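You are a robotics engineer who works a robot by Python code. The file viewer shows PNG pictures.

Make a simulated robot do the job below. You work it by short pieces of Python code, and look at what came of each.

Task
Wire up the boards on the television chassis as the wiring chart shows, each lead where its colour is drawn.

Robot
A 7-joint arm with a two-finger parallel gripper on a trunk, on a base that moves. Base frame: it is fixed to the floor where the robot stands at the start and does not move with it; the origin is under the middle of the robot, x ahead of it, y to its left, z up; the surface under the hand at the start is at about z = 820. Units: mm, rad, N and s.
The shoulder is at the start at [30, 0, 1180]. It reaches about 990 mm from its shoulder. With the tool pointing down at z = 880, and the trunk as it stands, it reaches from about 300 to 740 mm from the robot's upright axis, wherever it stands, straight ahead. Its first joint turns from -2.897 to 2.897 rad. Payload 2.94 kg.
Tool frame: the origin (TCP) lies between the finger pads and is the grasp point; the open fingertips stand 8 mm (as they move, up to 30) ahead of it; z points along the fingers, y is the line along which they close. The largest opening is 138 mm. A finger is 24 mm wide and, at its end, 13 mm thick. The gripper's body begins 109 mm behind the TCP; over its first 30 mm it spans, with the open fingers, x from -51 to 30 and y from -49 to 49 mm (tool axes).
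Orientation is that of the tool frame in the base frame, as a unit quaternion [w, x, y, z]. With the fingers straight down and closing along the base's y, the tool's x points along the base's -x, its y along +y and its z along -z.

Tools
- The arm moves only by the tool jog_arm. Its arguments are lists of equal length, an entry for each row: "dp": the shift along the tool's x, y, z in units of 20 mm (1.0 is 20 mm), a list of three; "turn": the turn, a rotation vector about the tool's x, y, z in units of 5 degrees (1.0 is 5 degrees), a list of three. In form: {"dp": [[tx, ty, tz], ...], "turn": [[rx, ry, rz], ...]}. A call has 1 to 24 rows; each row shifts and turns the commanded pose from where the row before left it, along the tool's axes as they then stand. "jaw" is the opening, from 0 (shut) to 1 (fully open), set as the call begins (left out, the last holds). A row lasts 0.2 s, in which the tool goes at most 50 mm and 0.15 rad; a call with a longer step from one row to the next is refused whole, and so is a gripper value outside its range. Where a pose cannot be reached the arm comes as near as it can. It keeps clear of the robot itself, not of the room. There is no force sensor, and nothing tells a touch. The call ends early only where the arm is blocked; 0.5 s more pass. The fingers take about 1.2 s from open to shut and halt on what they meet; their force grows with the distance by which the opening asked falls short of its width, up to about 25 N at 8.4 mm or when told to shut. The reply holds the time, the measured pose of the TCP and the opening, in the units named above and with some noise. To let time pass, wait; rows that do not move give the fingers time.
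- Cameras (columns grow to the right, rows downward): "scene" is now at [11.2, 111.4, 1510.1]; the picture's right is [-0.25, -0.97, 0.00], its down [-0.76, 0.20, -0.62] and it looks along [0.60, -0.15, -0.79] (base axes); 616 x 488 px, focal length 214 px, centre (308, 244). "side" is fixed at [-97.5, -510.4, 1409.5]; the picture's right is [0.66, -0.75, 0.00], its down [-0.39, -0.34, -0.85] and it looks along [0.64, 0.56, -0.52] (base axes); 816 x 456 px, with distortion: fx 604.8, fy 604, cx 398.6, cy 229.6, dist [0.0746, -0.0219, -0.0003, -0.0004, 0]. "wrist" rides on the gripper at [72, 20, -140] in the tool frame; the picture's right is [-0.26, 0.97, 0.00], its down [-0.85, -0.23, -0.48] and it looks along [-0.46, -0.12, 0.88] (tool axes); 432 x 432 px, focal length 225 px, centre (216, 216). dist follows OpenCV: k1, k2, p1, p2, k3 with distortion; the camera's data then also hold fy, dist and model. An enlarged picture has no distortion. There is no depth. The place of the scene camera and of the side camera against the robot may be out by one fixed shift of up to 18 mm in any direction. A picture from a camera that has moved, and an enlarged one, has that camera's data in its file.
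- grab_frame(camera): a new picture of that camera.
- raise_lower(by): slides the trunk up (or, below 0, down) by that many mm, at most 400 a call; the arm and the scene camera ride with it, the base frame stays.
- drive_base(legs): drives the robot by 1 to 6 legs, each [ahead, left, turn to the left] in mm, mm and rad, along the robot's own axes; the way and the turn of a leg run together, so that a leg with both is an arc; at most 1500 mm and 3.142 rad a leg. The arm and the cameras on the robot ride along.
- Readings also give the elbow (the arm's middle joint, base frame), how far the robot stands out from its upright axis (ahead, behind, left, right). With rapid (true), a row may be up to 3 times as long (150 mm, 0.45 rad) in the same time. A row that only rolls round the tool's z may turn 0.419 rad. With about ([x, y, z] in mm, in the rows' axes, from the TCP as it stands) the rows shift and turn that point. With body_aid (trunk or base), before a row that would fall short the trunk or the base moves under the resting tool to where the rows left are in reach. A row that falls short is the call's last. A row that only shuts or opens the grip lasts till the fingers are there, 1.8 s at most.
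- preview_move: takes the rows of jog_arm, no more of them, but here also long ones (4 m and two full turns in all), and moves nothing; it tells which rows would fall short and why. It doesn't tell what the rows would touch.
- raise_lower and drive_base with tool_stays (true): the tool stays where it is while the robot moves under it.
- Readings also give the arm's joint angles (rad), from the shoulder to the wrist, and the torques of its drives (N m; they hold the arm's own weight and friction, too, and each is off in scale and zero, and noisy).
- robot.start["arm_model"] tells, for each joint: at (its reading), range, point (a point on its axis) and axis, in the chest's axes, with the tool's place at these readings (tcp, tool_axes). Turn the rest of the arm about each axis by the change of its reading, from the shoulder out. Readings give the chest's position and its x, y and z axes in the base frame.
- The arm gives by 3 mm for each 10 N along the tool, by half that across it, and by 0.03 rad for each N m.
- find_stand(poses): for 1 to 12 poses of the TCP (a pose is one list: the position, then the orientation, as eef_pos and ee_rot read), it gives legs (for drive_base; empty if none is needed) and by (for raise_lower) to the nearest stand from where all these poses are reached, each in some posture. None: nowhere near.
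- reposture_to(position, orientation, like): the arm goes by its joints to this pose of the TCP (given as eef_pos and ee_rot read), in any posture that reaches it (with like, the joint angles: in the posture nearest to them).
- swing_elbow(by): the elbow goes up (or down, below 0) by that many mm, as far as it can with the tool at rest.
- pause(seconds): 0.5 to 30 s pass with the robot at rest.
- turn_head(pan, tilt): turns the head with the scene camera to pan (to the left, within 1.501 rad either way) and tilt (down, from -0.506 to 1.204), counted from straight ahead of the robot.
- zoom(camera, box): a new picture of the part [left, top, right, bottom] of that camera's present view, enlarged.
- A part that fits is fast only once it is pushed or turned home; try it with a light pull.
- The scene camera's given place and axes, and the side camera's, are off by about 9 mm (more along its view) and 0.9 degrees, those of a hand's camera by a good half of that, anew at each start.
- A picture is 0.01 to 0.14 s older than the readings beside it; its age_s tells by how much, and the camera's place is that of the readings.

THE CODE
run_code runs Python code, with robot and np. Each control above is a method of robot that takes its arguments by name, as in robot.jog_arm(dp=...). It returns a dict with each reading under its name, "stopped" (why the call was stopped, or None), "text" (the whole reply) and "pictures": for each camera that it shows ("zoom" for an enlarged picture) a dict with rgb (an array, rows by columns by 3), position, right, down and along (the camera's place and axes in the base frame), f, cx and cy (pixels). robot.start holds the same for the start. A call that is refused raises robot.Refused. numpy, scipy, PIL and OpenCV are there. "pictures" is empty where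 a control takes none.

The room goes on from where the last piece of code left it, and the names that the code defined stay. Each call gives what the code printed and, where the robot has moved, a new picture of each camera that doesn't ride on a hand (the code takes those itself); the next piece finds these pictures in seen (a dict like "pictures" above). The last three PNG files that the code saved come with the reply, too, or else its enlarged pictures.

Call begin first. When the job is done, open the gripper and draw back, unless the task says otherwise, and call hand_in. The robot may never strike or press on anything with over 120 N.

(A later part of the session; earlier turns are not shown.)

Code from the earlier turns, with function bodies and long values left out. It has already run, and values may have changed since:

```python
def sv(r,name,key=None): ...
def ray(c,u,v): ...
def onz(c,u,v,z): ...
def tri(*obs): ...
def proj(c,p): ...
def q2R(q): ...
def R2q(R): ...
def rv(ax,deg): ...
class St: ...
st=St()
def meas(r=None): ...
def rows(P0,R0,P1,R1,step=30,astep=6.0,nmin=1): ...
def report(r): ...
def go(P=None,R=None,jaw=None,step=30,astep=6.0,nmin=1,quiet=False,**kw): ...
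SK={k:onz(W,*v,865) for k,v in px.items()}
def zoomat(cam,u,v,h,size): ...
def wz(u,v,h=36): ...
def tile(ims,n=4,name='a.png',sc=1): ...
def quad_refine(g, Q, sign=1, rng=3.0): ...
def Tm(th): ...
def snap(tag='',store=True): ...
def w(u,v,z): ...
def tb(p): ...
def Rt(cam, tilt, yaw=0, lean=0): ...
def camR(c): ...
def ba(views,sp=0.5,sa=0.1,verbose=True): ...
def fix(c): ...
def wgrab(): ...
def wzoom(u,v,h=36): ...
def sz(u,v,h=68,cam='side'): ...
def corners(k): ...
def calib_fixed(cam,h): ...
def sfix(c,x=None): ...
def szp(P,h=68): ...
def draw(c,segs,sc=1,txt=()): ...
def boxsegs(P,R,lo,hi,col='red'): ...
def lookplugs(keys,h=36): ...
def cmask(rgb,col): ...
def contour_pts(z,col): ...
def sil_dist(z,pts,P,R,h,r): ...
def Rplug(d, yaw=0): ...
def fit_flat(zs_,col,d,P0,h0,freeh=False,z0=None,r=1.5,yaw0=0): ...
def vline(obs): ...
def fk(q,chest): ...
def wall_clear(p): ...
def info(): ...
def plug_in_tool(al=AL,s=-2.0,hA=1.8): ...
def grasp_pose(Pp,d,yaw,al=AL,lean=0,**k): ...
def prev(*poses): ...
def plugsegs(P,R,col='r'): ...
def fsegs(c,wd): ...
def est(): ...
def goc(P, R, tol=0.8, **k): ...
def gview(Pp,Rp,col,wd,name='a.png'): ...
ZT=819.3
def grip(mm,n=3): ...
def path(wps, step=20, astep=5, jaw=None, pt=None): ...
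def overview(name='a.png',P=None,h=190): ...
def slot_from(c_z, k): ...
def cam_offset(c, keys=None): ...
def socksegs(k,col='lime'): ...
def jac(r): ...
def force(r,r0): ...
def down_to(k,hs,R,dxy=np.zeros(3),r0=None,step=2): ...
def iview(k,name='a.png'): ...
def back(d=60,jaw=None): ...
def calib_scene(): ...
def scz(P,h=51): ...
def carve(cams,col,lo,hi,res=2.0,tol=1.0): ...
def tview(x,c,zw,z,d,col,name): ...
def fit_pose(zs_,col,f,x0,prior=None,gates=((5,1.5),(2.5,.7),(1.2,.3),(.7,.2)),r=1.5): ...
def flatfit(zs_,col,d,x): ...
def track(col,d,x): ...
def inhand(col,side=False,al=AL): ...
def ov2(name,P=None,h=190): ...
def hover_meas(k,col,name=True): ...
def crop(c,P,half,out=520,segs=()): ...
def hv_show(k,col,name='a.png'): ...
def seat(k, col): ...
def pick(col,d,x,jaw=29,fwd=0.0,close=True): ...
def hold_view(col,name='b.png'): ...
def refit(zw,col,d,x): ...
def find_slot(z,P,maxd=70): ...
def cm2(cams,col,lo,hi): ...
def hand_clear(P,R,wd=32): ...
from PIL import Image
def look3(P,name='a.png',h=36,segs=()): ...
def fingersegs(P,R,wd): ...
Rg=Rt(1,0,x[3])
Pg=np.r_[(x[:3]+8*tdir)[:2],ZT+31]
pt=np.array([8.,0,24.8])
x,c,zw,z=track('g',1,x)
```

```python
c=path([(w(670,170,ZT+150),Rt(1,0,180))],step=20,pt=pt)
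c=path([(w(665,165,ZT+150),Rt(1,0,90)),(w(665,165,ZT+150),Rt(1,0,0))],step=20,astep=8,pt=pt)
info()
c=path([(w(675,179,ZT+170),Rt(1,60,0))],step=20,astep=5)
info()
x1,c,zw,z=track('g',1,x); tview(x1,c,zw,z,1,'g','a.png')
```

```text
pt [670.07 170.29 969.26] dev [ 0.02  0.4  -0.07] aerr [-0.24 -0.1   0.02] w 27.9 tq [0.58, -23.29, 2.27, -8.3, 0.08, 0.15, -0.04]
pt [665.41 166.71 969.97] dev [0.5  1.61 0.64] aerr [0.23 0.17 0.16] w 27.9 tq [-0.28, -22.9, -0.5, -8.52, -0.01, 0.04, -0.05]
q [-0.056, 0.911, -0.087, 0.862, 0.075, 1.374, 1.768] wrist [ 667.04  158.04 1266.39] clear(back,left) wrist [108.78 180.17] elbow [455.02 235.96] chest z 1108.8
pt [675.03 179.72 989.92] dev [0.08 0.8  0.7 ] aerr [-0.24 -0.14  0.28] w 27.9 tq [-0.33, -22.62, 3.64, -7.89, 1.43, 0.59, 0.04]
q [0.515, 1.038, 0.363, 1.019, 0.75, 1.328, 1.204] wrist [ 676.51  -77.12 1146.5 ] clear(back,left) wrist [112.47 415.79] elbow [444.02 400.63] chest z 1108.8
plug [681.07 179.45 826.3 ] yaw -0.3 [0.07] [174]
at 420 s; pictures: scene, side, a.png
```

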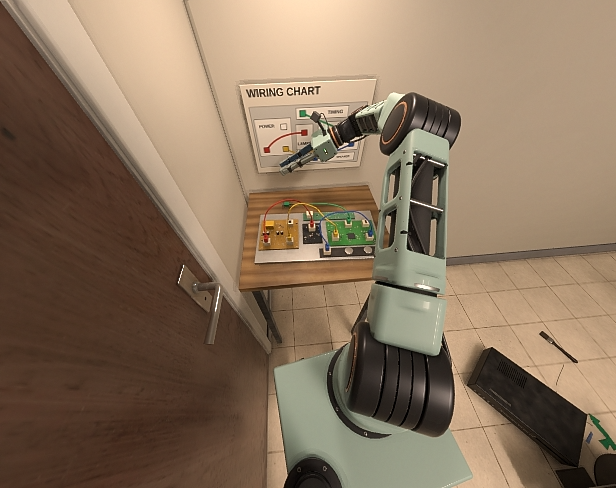

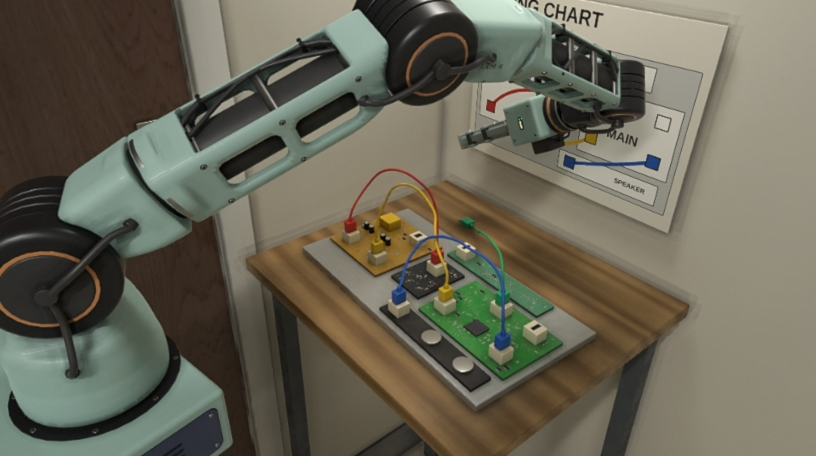

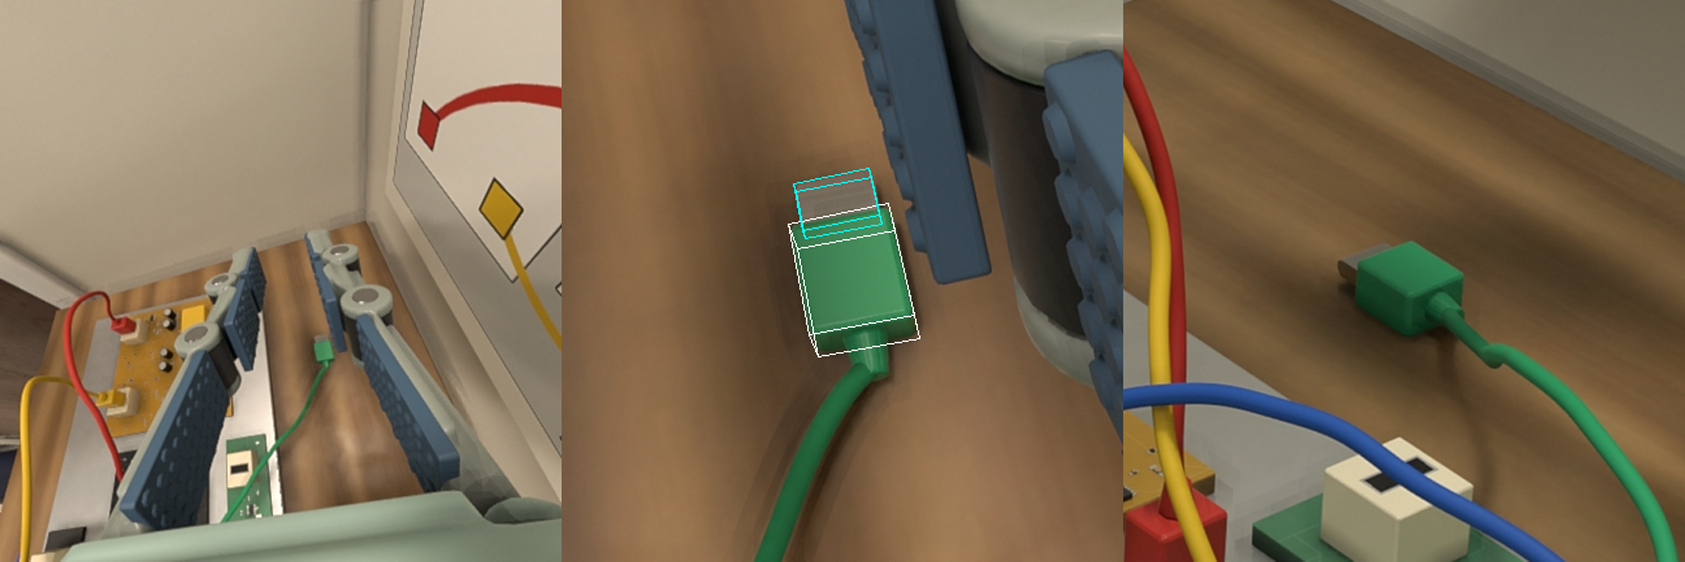

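```python
Rq=Rt(1,60,0)
c=path([(w(680.5,179,ZT+7+70),Rq)],step=15); info()
c=path([(w(680.5,179,ZT+7+30),Rq)],step=10); info()
x1,c,zw,z=track('g',1,x1); tview(x1,c,zw,z,1,'g','a.png')
```

```text
pt [680.02 180.   897.65] dev [-0.36  1.12  1.49] aerr [-0.36 -0.01  0.36] w 27.9 tq [0.34, -23.29, 3.94, -6.72, 1.38, 0.63, -0.01]
q [0.499, 1.201, 0.349, 0.972, 0.744, 1.269, 1.105] wrist [ 682.    -76.2  1053.99] clear(back,left) wrist [106.93 415.15] elbow [422.87 403.16] chest z 1108.8
pt [680.36 178.93 856.86] dev [-0.09  0.05  0.7 ] aerr [-0.38 -0.15  0.26] w 27.9 tq [-0.23, -23.81, 4.02, -6.59, 1.4, 0.71, -0.01]
q [0.494, 1.278, 0.344, 0.937, 0.74, 1.248, 1.065] wrist [ 682.25  -77.06 1013.66] clear(back,left) wrist [106.72 416.02] elbow [415.78 403.76] chest z 1108.8
plug [678.86 177.85 826.3 ] yaw -0.5 [0.04] [250]
at 423 s; pictures: scene, side, a.png
```

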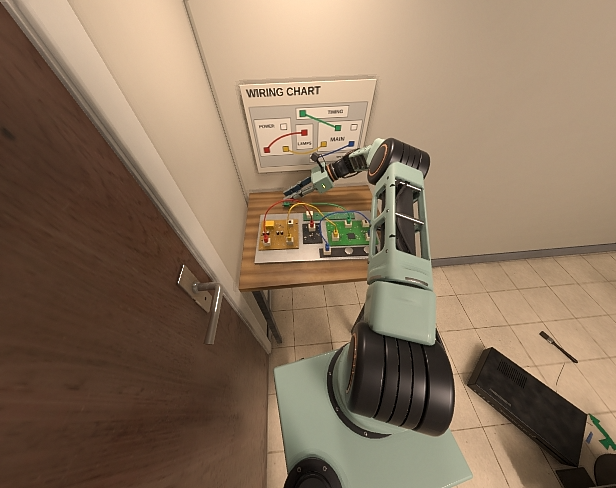

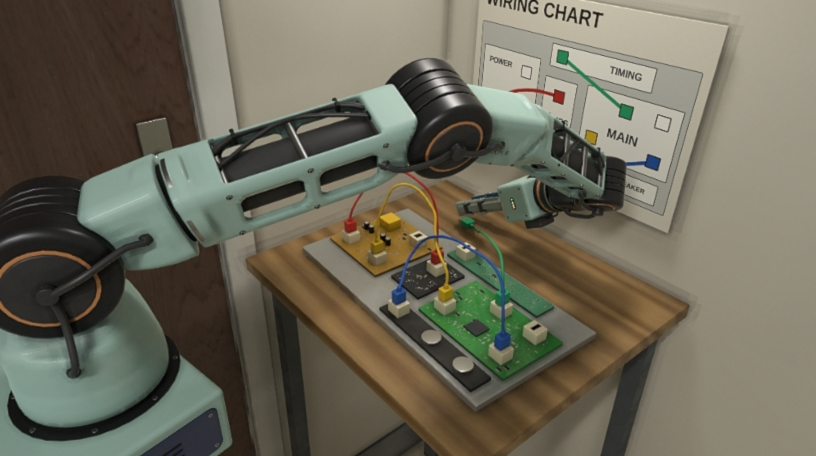

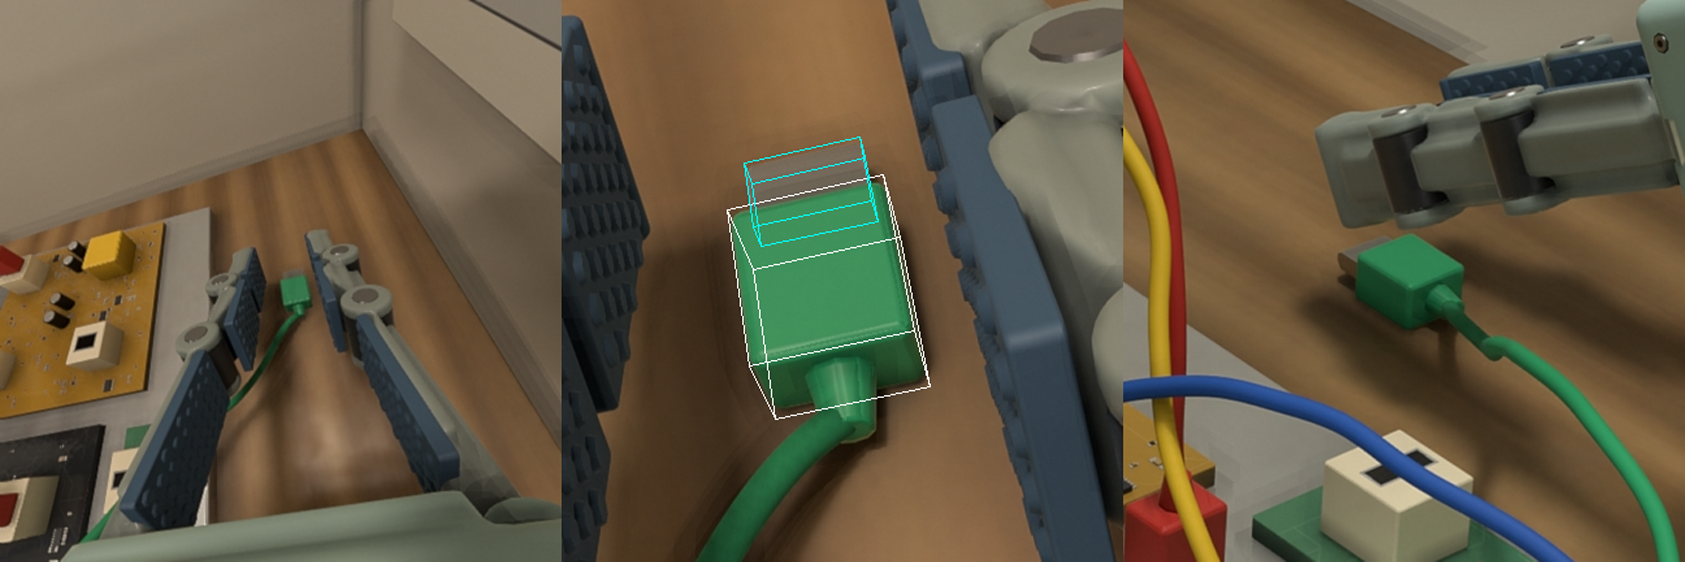

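```python
st.off=(st.off+st.lastoff)/2
c=path([(w(679.8,178.5,ZT+7+8),Rq)],step=5); info()
x2,c,zw,z=track('g',1,x1); tview(x2,c,zw,z,1,'g','a.png')
```

```text
pt [679.17 179.73 834.52] dev [-0.51  1.35  0.34] aerr [-0.34 -0.04  0.34] w 27.9 tq [-0.06, -23.81, 4.06, -6.66, 1.38, 0.74, -0.05]
q [0.49, 1.319, 0.342, 0.916, 0.738, 1.239, 1.045] wrist [681.69 -76.52 992.82] clear(back,left) wrist [107.26 415.45] elbow [412.82 403.33] chest z 1108.8
plug [680.08 179.29 826.3 ] yaw -0.5 [0.05] [244]
at 425 s; pictures: scene, side, a.png
```

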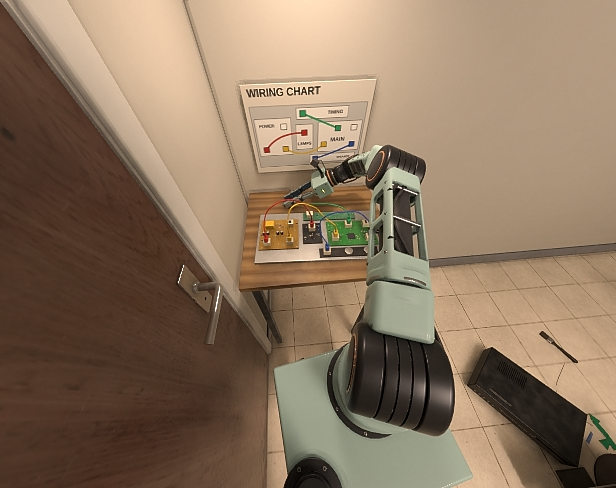

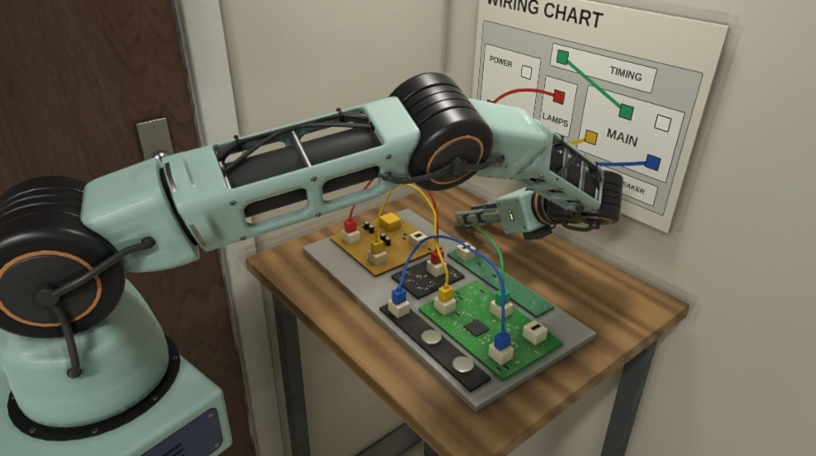

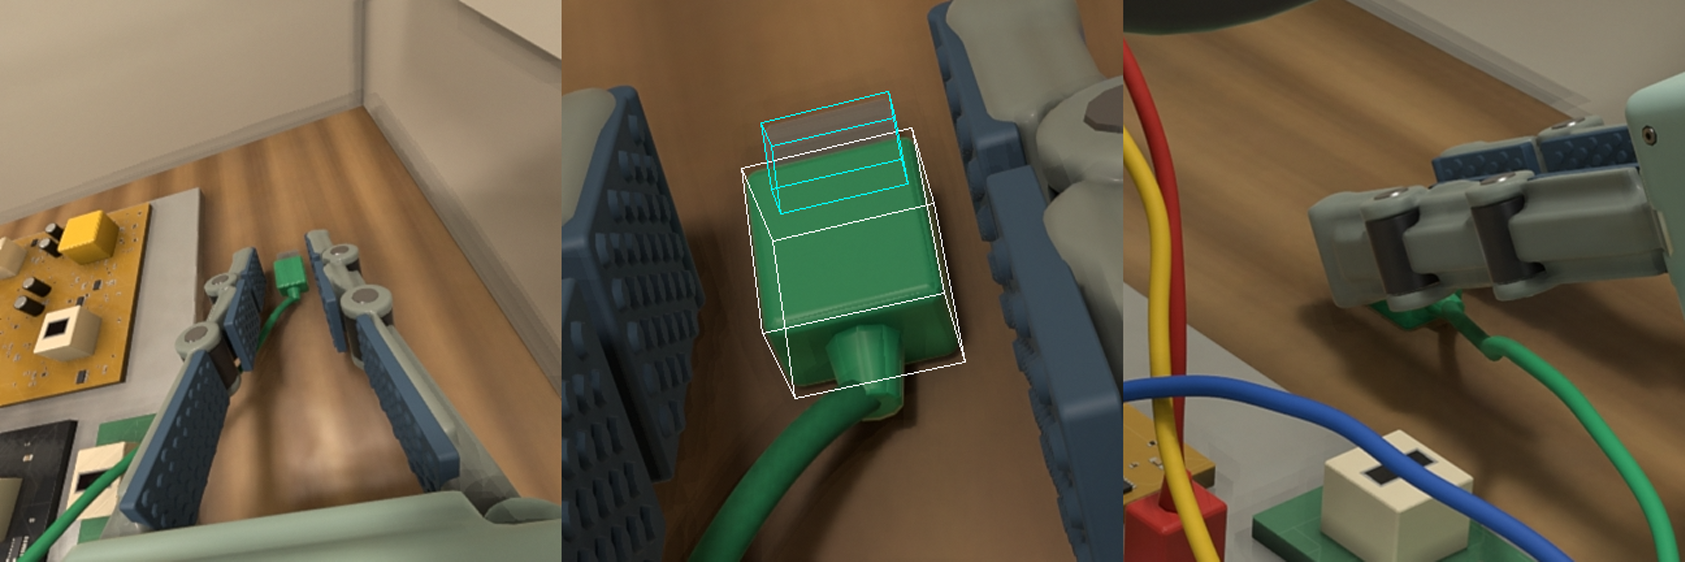

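```python
print(st.cp, plug_in_tool()[0])
st.off=(st.off+st.lastoff)/2
c=path([(w(680.2,178.8,ZT+7),Rq)],step=2.5)
x3,c,zw,z=track('g',1,x2); print('in tool',c['Rt'].T@(x3[:3]-c['Pt']))
grip(17.5,4); grip(0,4)
c=path([(w(680.2,178,ZT+19),Rq)],step=4)
hold_view('g','a.png')
```

```text
[-6.    0.   28.13] [-6.    0.   28.13]
pt [679.95 177.35 826.94] dev [-0.16 -1.28  0.82] aerr [-0.5  -0.08  0.29] w 27.9 tq [0.22, -23.6, 4.14, -6.53, 1.4, 0.75, -0.03]
plug [679.83 177.03 826.3 ] yaw -0.7 [0.05] [233]
in tool [-6.53 -0.02 28.66]
width 18.3 None
width 18.1 None
pt [680.27 178.26 838.07] dev [ 0.12  0.23 -0.26] aerr [ 0.08 -0.15  0.29] w 18.1 tq [0.09, -23.52, 4.03, -6.94, 1.32, 0.91, 0.03]
at 429 s; pictures: scene, side, a.png
```

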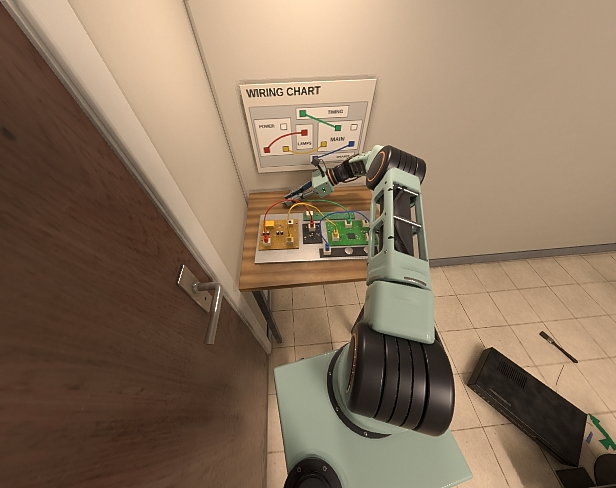

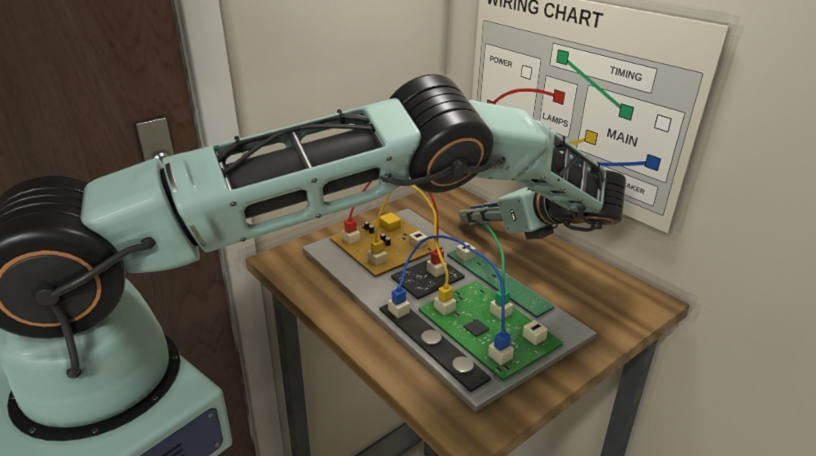

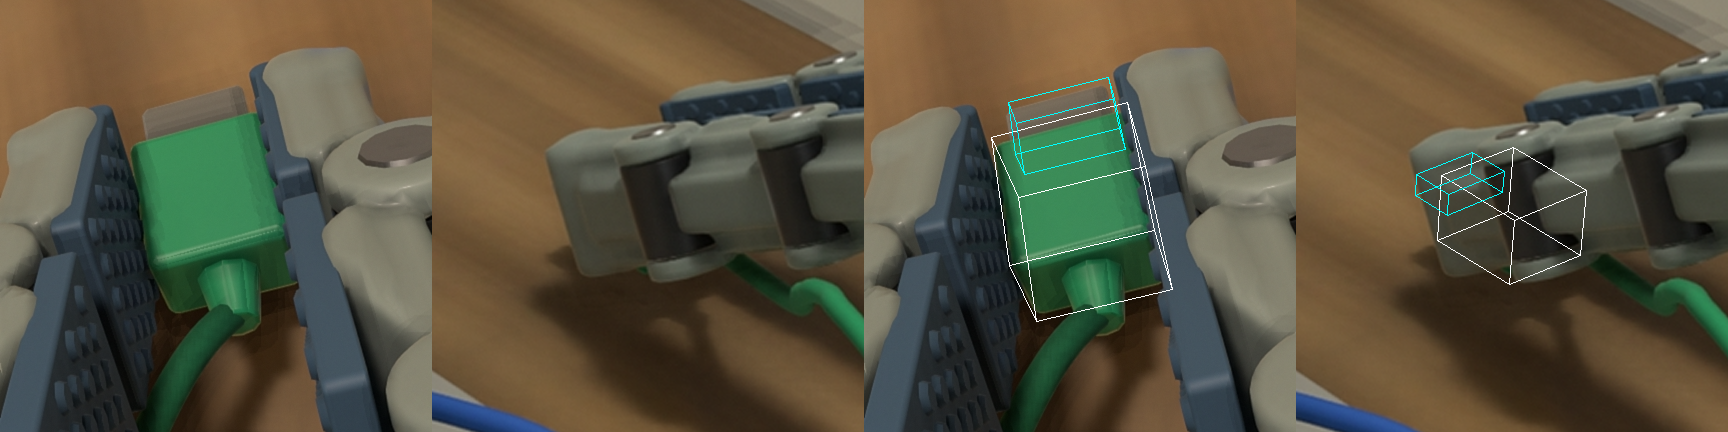

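```python
c=path([(w(676,160,880),Rt(1,60)),(w(665,140,925),Rt(1,45)),(w(655,120,950),Rt(1,15))],step=12,astep=4); info()
c=wgrab(); z=szp(w(600,60,930),120); tile([c['rgb'],z['rgb']],2,'a.png',sc=1.3)
```

```text
pt [655.3  119.07 950.66] dev [ 0.43 -0.82  0.66] aerr [-0.22  0.27  0.04] w 18.1 tq [-0.21, -21.2, 0.24, -8.51, 0.4, 0.16, 0.02]
q [0.155, 0.827, 0.016, 1.084, 0.26, 1.227, 1.552] wrist [ 657.93   48.76 1242.69] clear(back,left) wrist [124.   288.99] elbow [465.87 296.94] chest z 1108.7
at 433 s; pictures: scene, side
```

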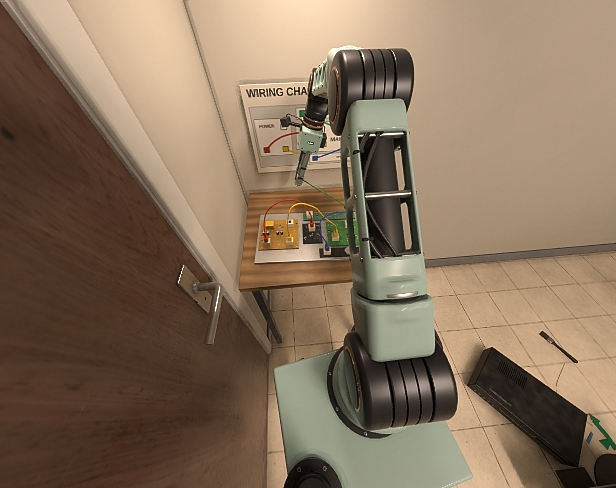

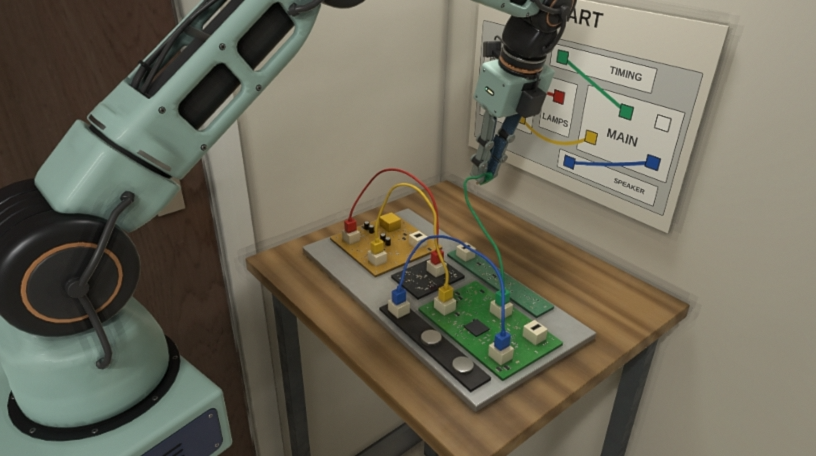

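```python
c=wgrab(); z=szp(w(630,90,930),90); zc=scz(w(620,70,920),51)
Image.fromarray(c['rgb']).resize((864,864)).save('a.png'); Image.fromarray(z['rgb']).resize((1224,684)).save('c.png'); Image.fromarray(zc['rgb']).save('d.png')
```

```text
at 433 s; pictures: a.png, c.png, d.png
```

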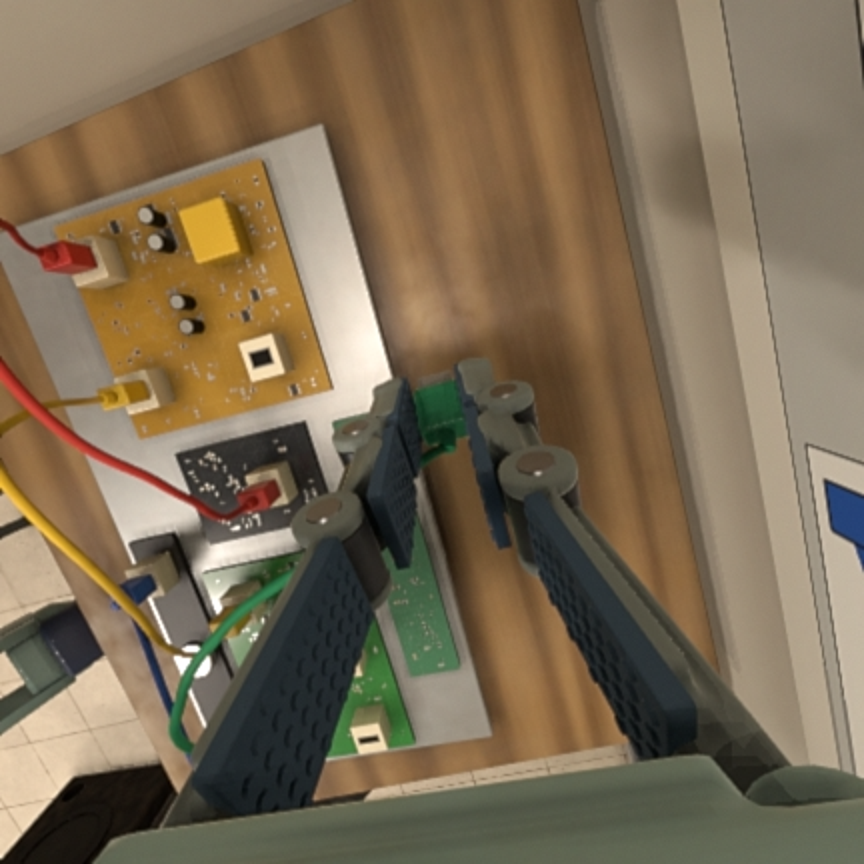

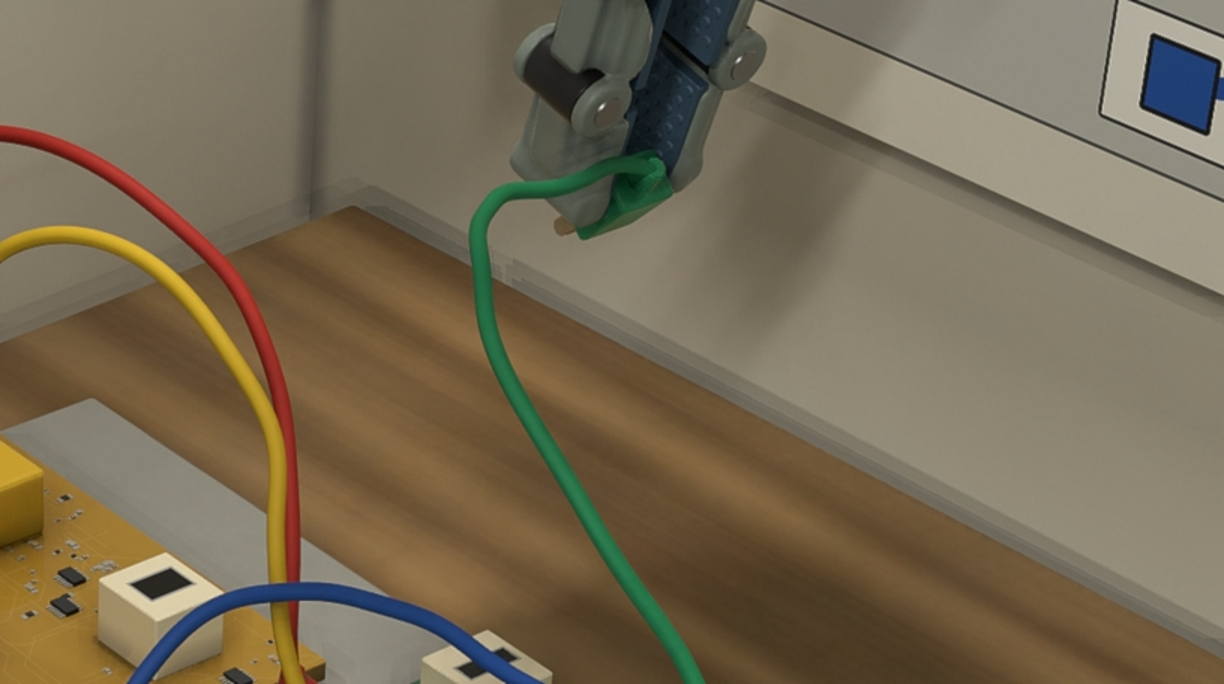

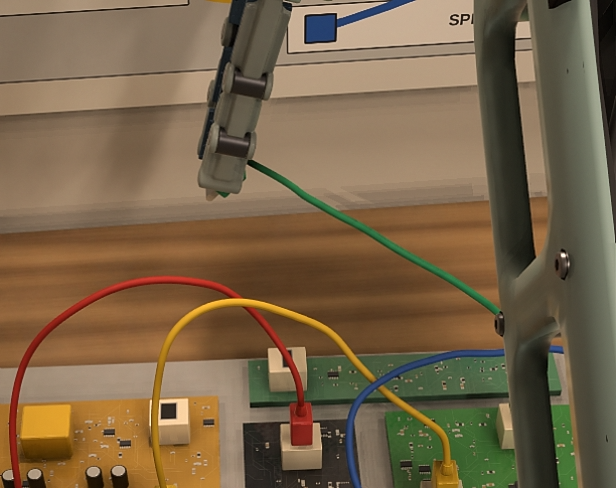

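```python
Ri=Rt(1,-30)
c=path([(w(645,100,950),Rt(1,-8)),(w(625,90,935),Ri)],step=10,astep=3.5); info()
c=wgrab(); z=szp(w(590,60,920),100); tile([c['rgb'],z['rgb']],2,'a.png',sc=1.3)
```

```text
pt [625.65  89.31 936.4 ] dev [ 0.66 -0.67  1.38] aerr [-0.06  0.17  0.14] w 18.1 tq [0.25, -22.46, -2.49, -7.49, -0.68, 0.31, -0.03]
q [-0.323, 0.942, -0.316, 1.051, -0.246, 1.356, 1.967] wrist [ 626.52  245.68 1193.28] clear(back,left) wrist [144.39  90.5 ] elbow [474.17 164.02] chest z 1108.7
at 436 s; pictures: scene, side
```

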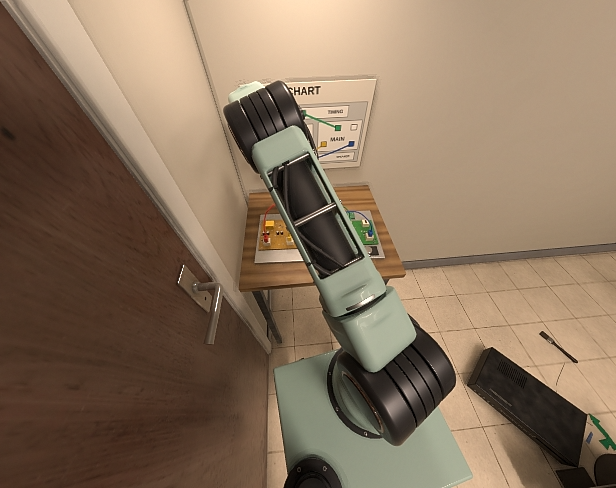

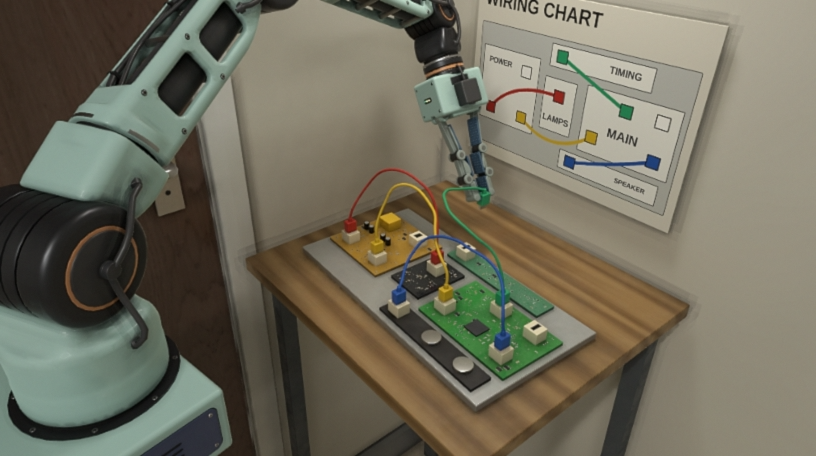

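```python
k='timing'
c=path([(SK[k]+w(12,0,58),Ri),(SK[k]+[0,0,45],Ri)],step=8); info()
st.off=(st.off+st.lastoff)/2
c=wgrab(); z=szp(w(570,60,910),100); tile([c['rgb'],z['rgb']],2,'e.png',sc=1.3)
```

```text
pt [590.23  86.33 902.16] dev [-1.27 -0.28  0.76] aerr [-0.03  0.24  0.09] w 18.1 tq [-0.13, -21.17, -2.89, -7.04, -0.7, 0.36, -0.01]
q [-0.372, 0.887, -0.326, 1.272, -0.255, 1.211, 2.032] wrist [ 592.36  242.09 1158.38] clear(back,left) wrist [178.75  92.38] elbow [490.02 156.13] chest z 1108.7
at 438 s; pictures: scene, side
```

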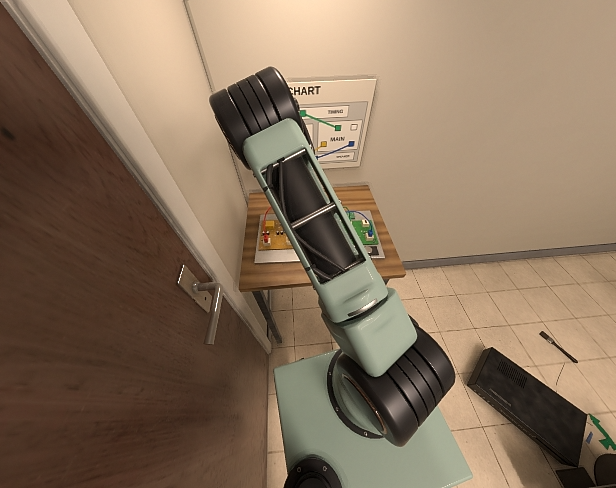

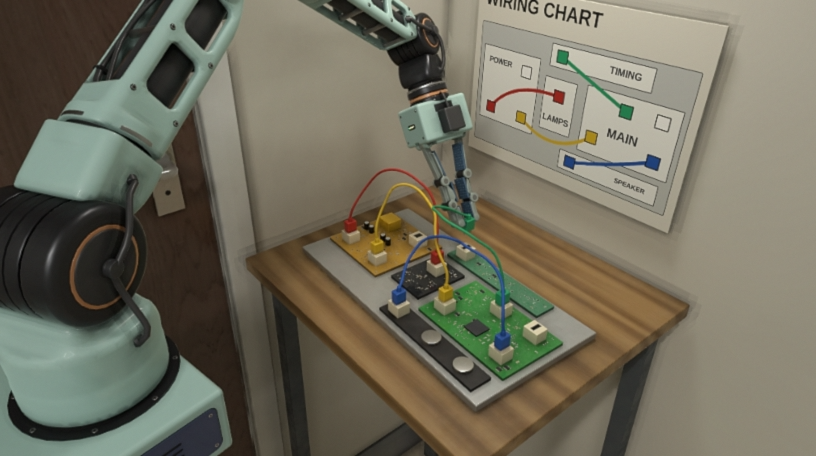

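```python
c=path([(SK[k]+[0,0,27],Ri)],step=5); info()
hover_meas(k,'g')
```

```text
pt [592.05  85.71 883.84] dev [ 0.52 -0.92  0.45] aerr [0.02 0.24 0.19] w 18.1 tq [-0.14, -21.41, -2.96, -6.94, -0.71, 0.37, 0.05]
q [-0.37, 0.916, -0.325, 1.276, -0.251, 1.182, 2.044] wrist [ 593.09  241.38 1139.7 ] clear(back,left) wrist [178.06  93.12] elbow [484.88 153.72] chest z 1108.7
sockets ['timing', 'powU'] shift [ 0.33 -0.01 -0.18] [-0.07 -0.12 -0.03] res 1.9
wrist fit [-0.36 -0.15 -0.2   0.31] [0.18] [297]
plug-socket [ 0.45 -1.21 27.1 ] axis [ -0.12  -0.05 -57.3 ] wide [57.3   0.16 -0.12]
at 439 s; pictures: scene, side, a.png
```

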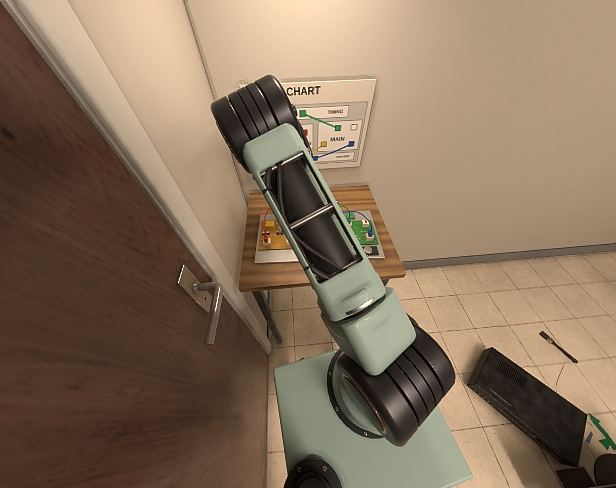

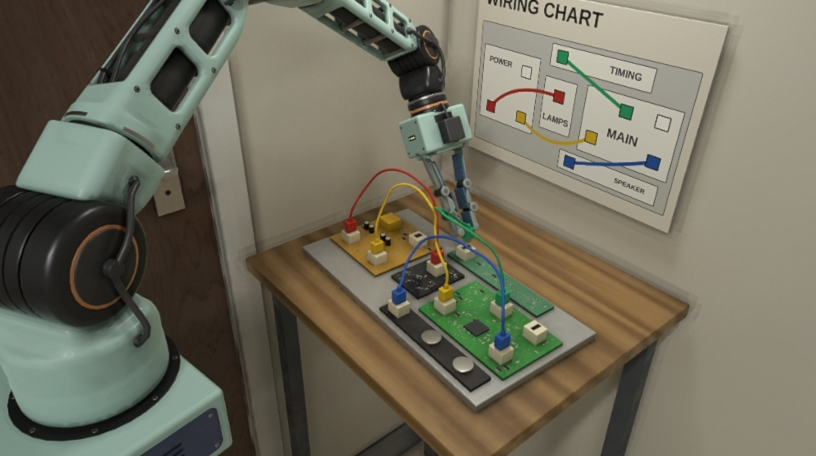

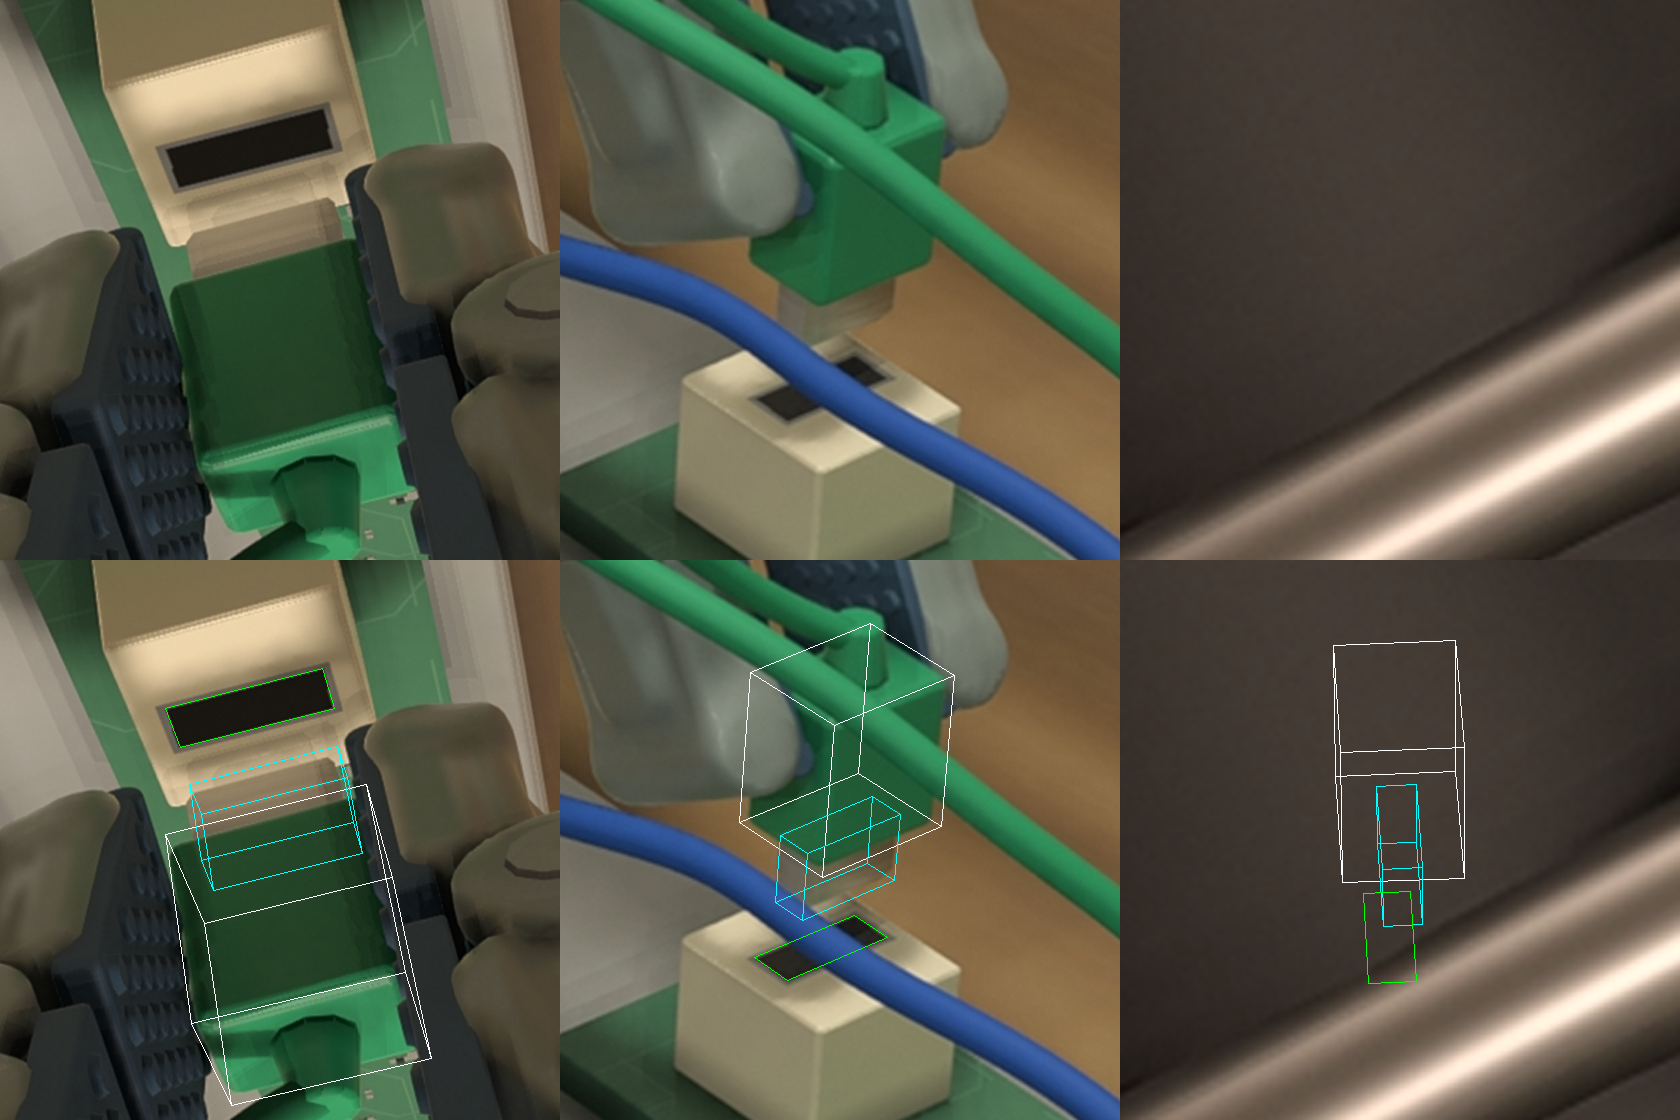

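```python
dxy=w(-0.3,1.1,0)
r0,c=down_to(k,[22],Ri,dxy)
hover_meas(k,'g')
```

```text
h 22 pt [592.5   86.75 878.82] dev [ 1.23 -0.96  0.41] aerr [-0.05  0.1   0.14] w 18.1 tq [-0.22, -20.82, -3.09, -7.22, -0.71, 0.42, 0.04]
     above socket [ 0.94  0.12 22.43] F [0. 0. 0.]
sockets ['mainUR', 'timing', 'powU'] shift [-0.62 -0.07 -1.12] [-0.02 -0.05  0.04] res 3.3
wrist fit [-0.43 -0.15  0.01  0.26] [0.17] [290]
plug-socket [ 0.44  0.05 22.08] axis [ -0.05  -0.07 -57.3 ] wide [57.3   0.18 -0.05]
at 440 s; pictures: scene, side, a.png
```

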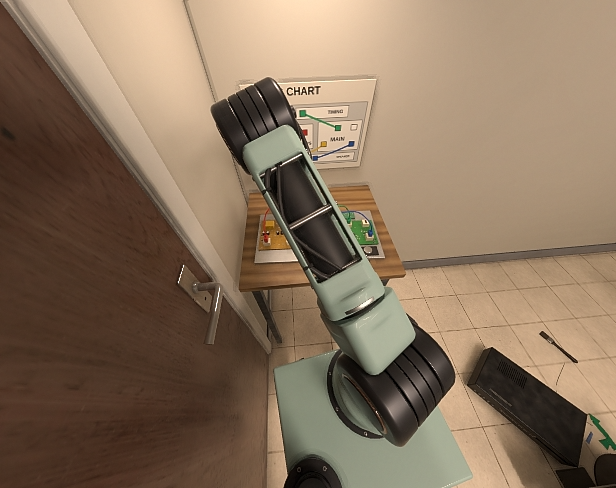

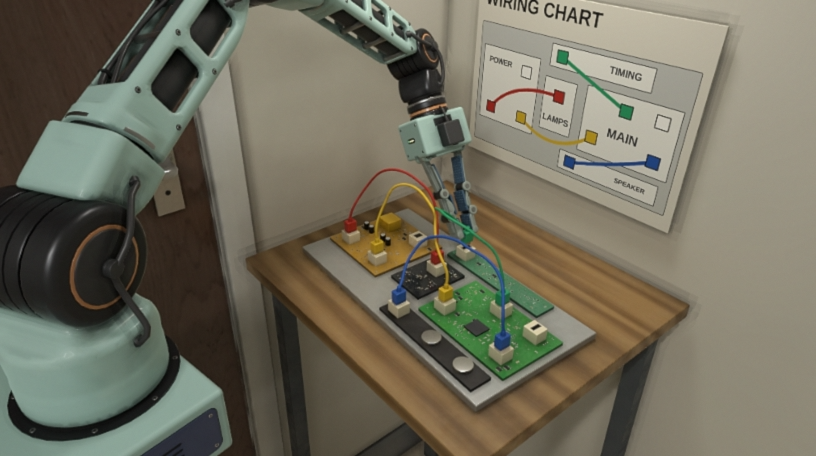

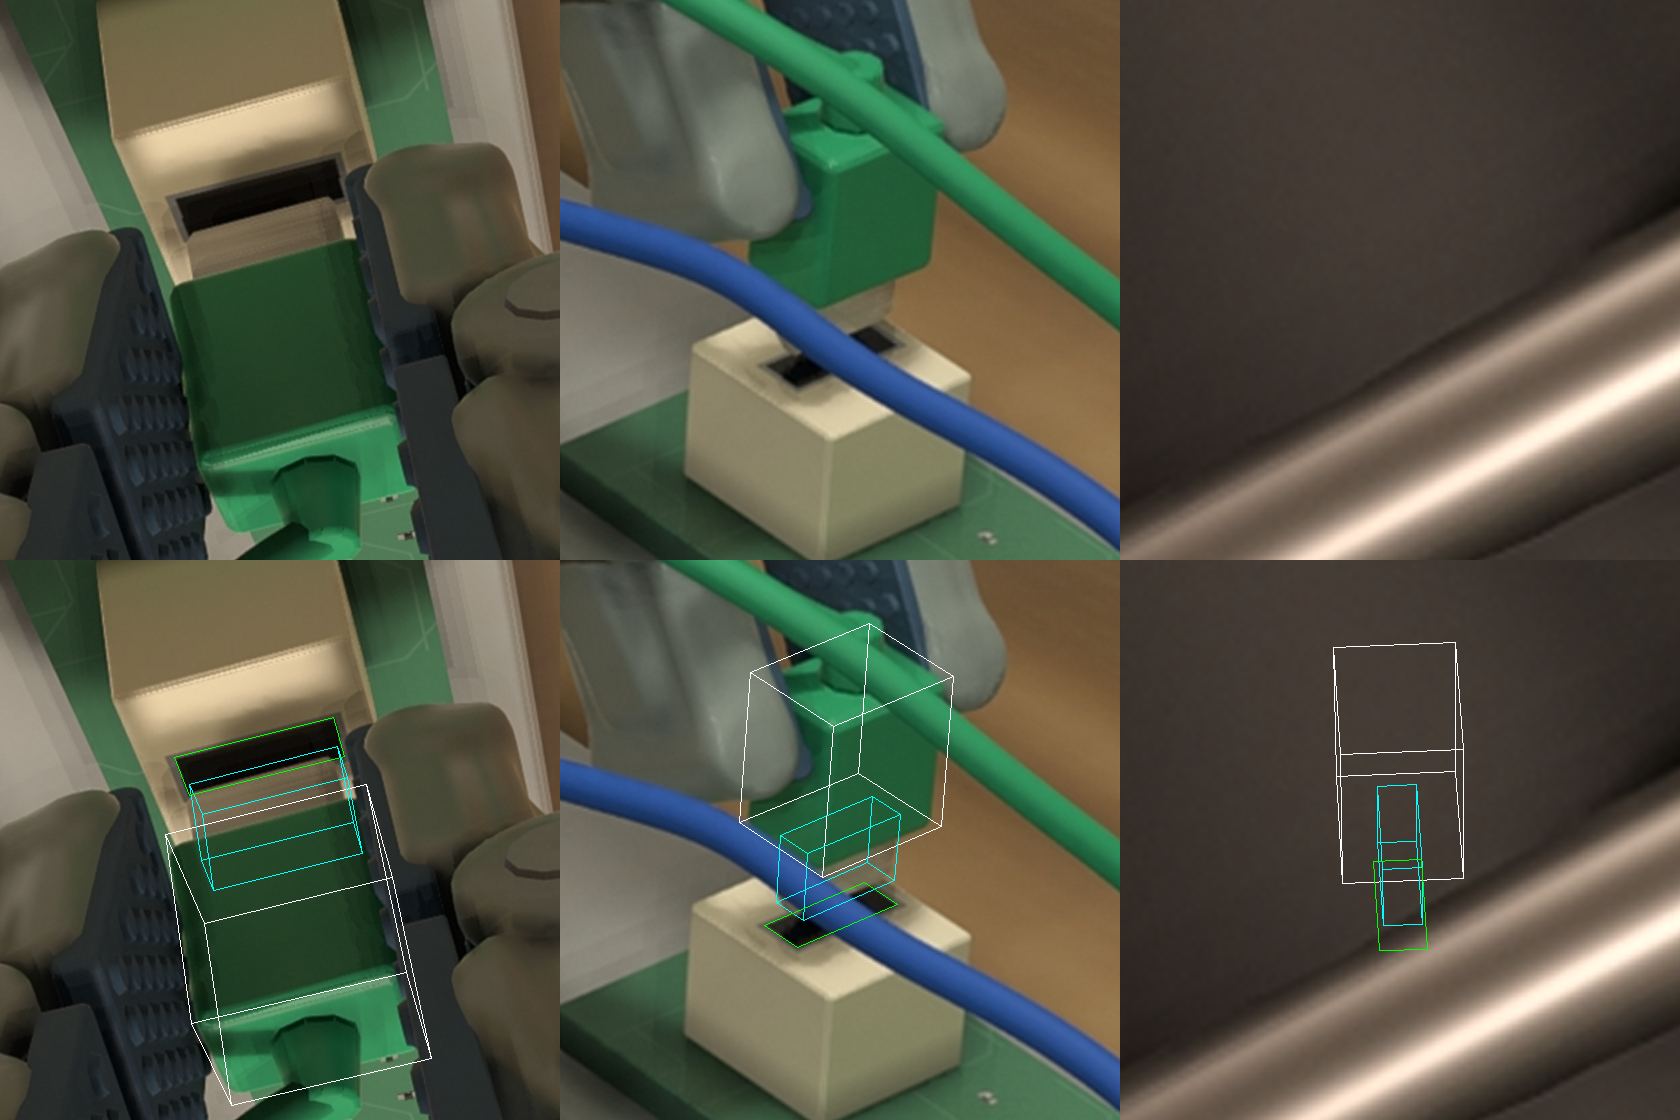

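```python
dxy=w(-0.55,1.3,0)
r0,c=down_to(k,[18,15,13],Ri,dxy,r0=r0)
iview(k)
```

```text
h 18 pt [592.55  86.59 875.2 ] dev [ 1.47 -1.34  0.8 ] aerr [-0.01  0.04  0.23] w 18.1 tq [-0.48, -20.43, -2.97, -6.64, -0.64, 0.38, 0.04]
     above socket [ 0.98 -0.04 18.81] F [0.18 0.27 1.18]
h 15 pt [591.83  86.76 873.43] dev [ 0.85 -1.14  2.01] aerr [-0.08  0.17  0.09] w 18.1 tq [-0.25, -18.61, -2.25, -6.28, -0.23, 0.1, 0.05]
     above socket [ 0.27  0.13 17.04] F [-0.11  0.03  4.12]
h 13 pt [592.32  86.87 873.21] dev [ 1.27 -0.96  3.74] aerr [-0.25  0.08  0.19] w 18.1 tq [-0.2, -17.51, -1.88, -5.78, 0.04, -0.02, 0.03]
     above socket [ 0.75  0.24 16.82] F [-0.03  0.07  6.14]
at 443 s; pictures: scene, side, a.png
```

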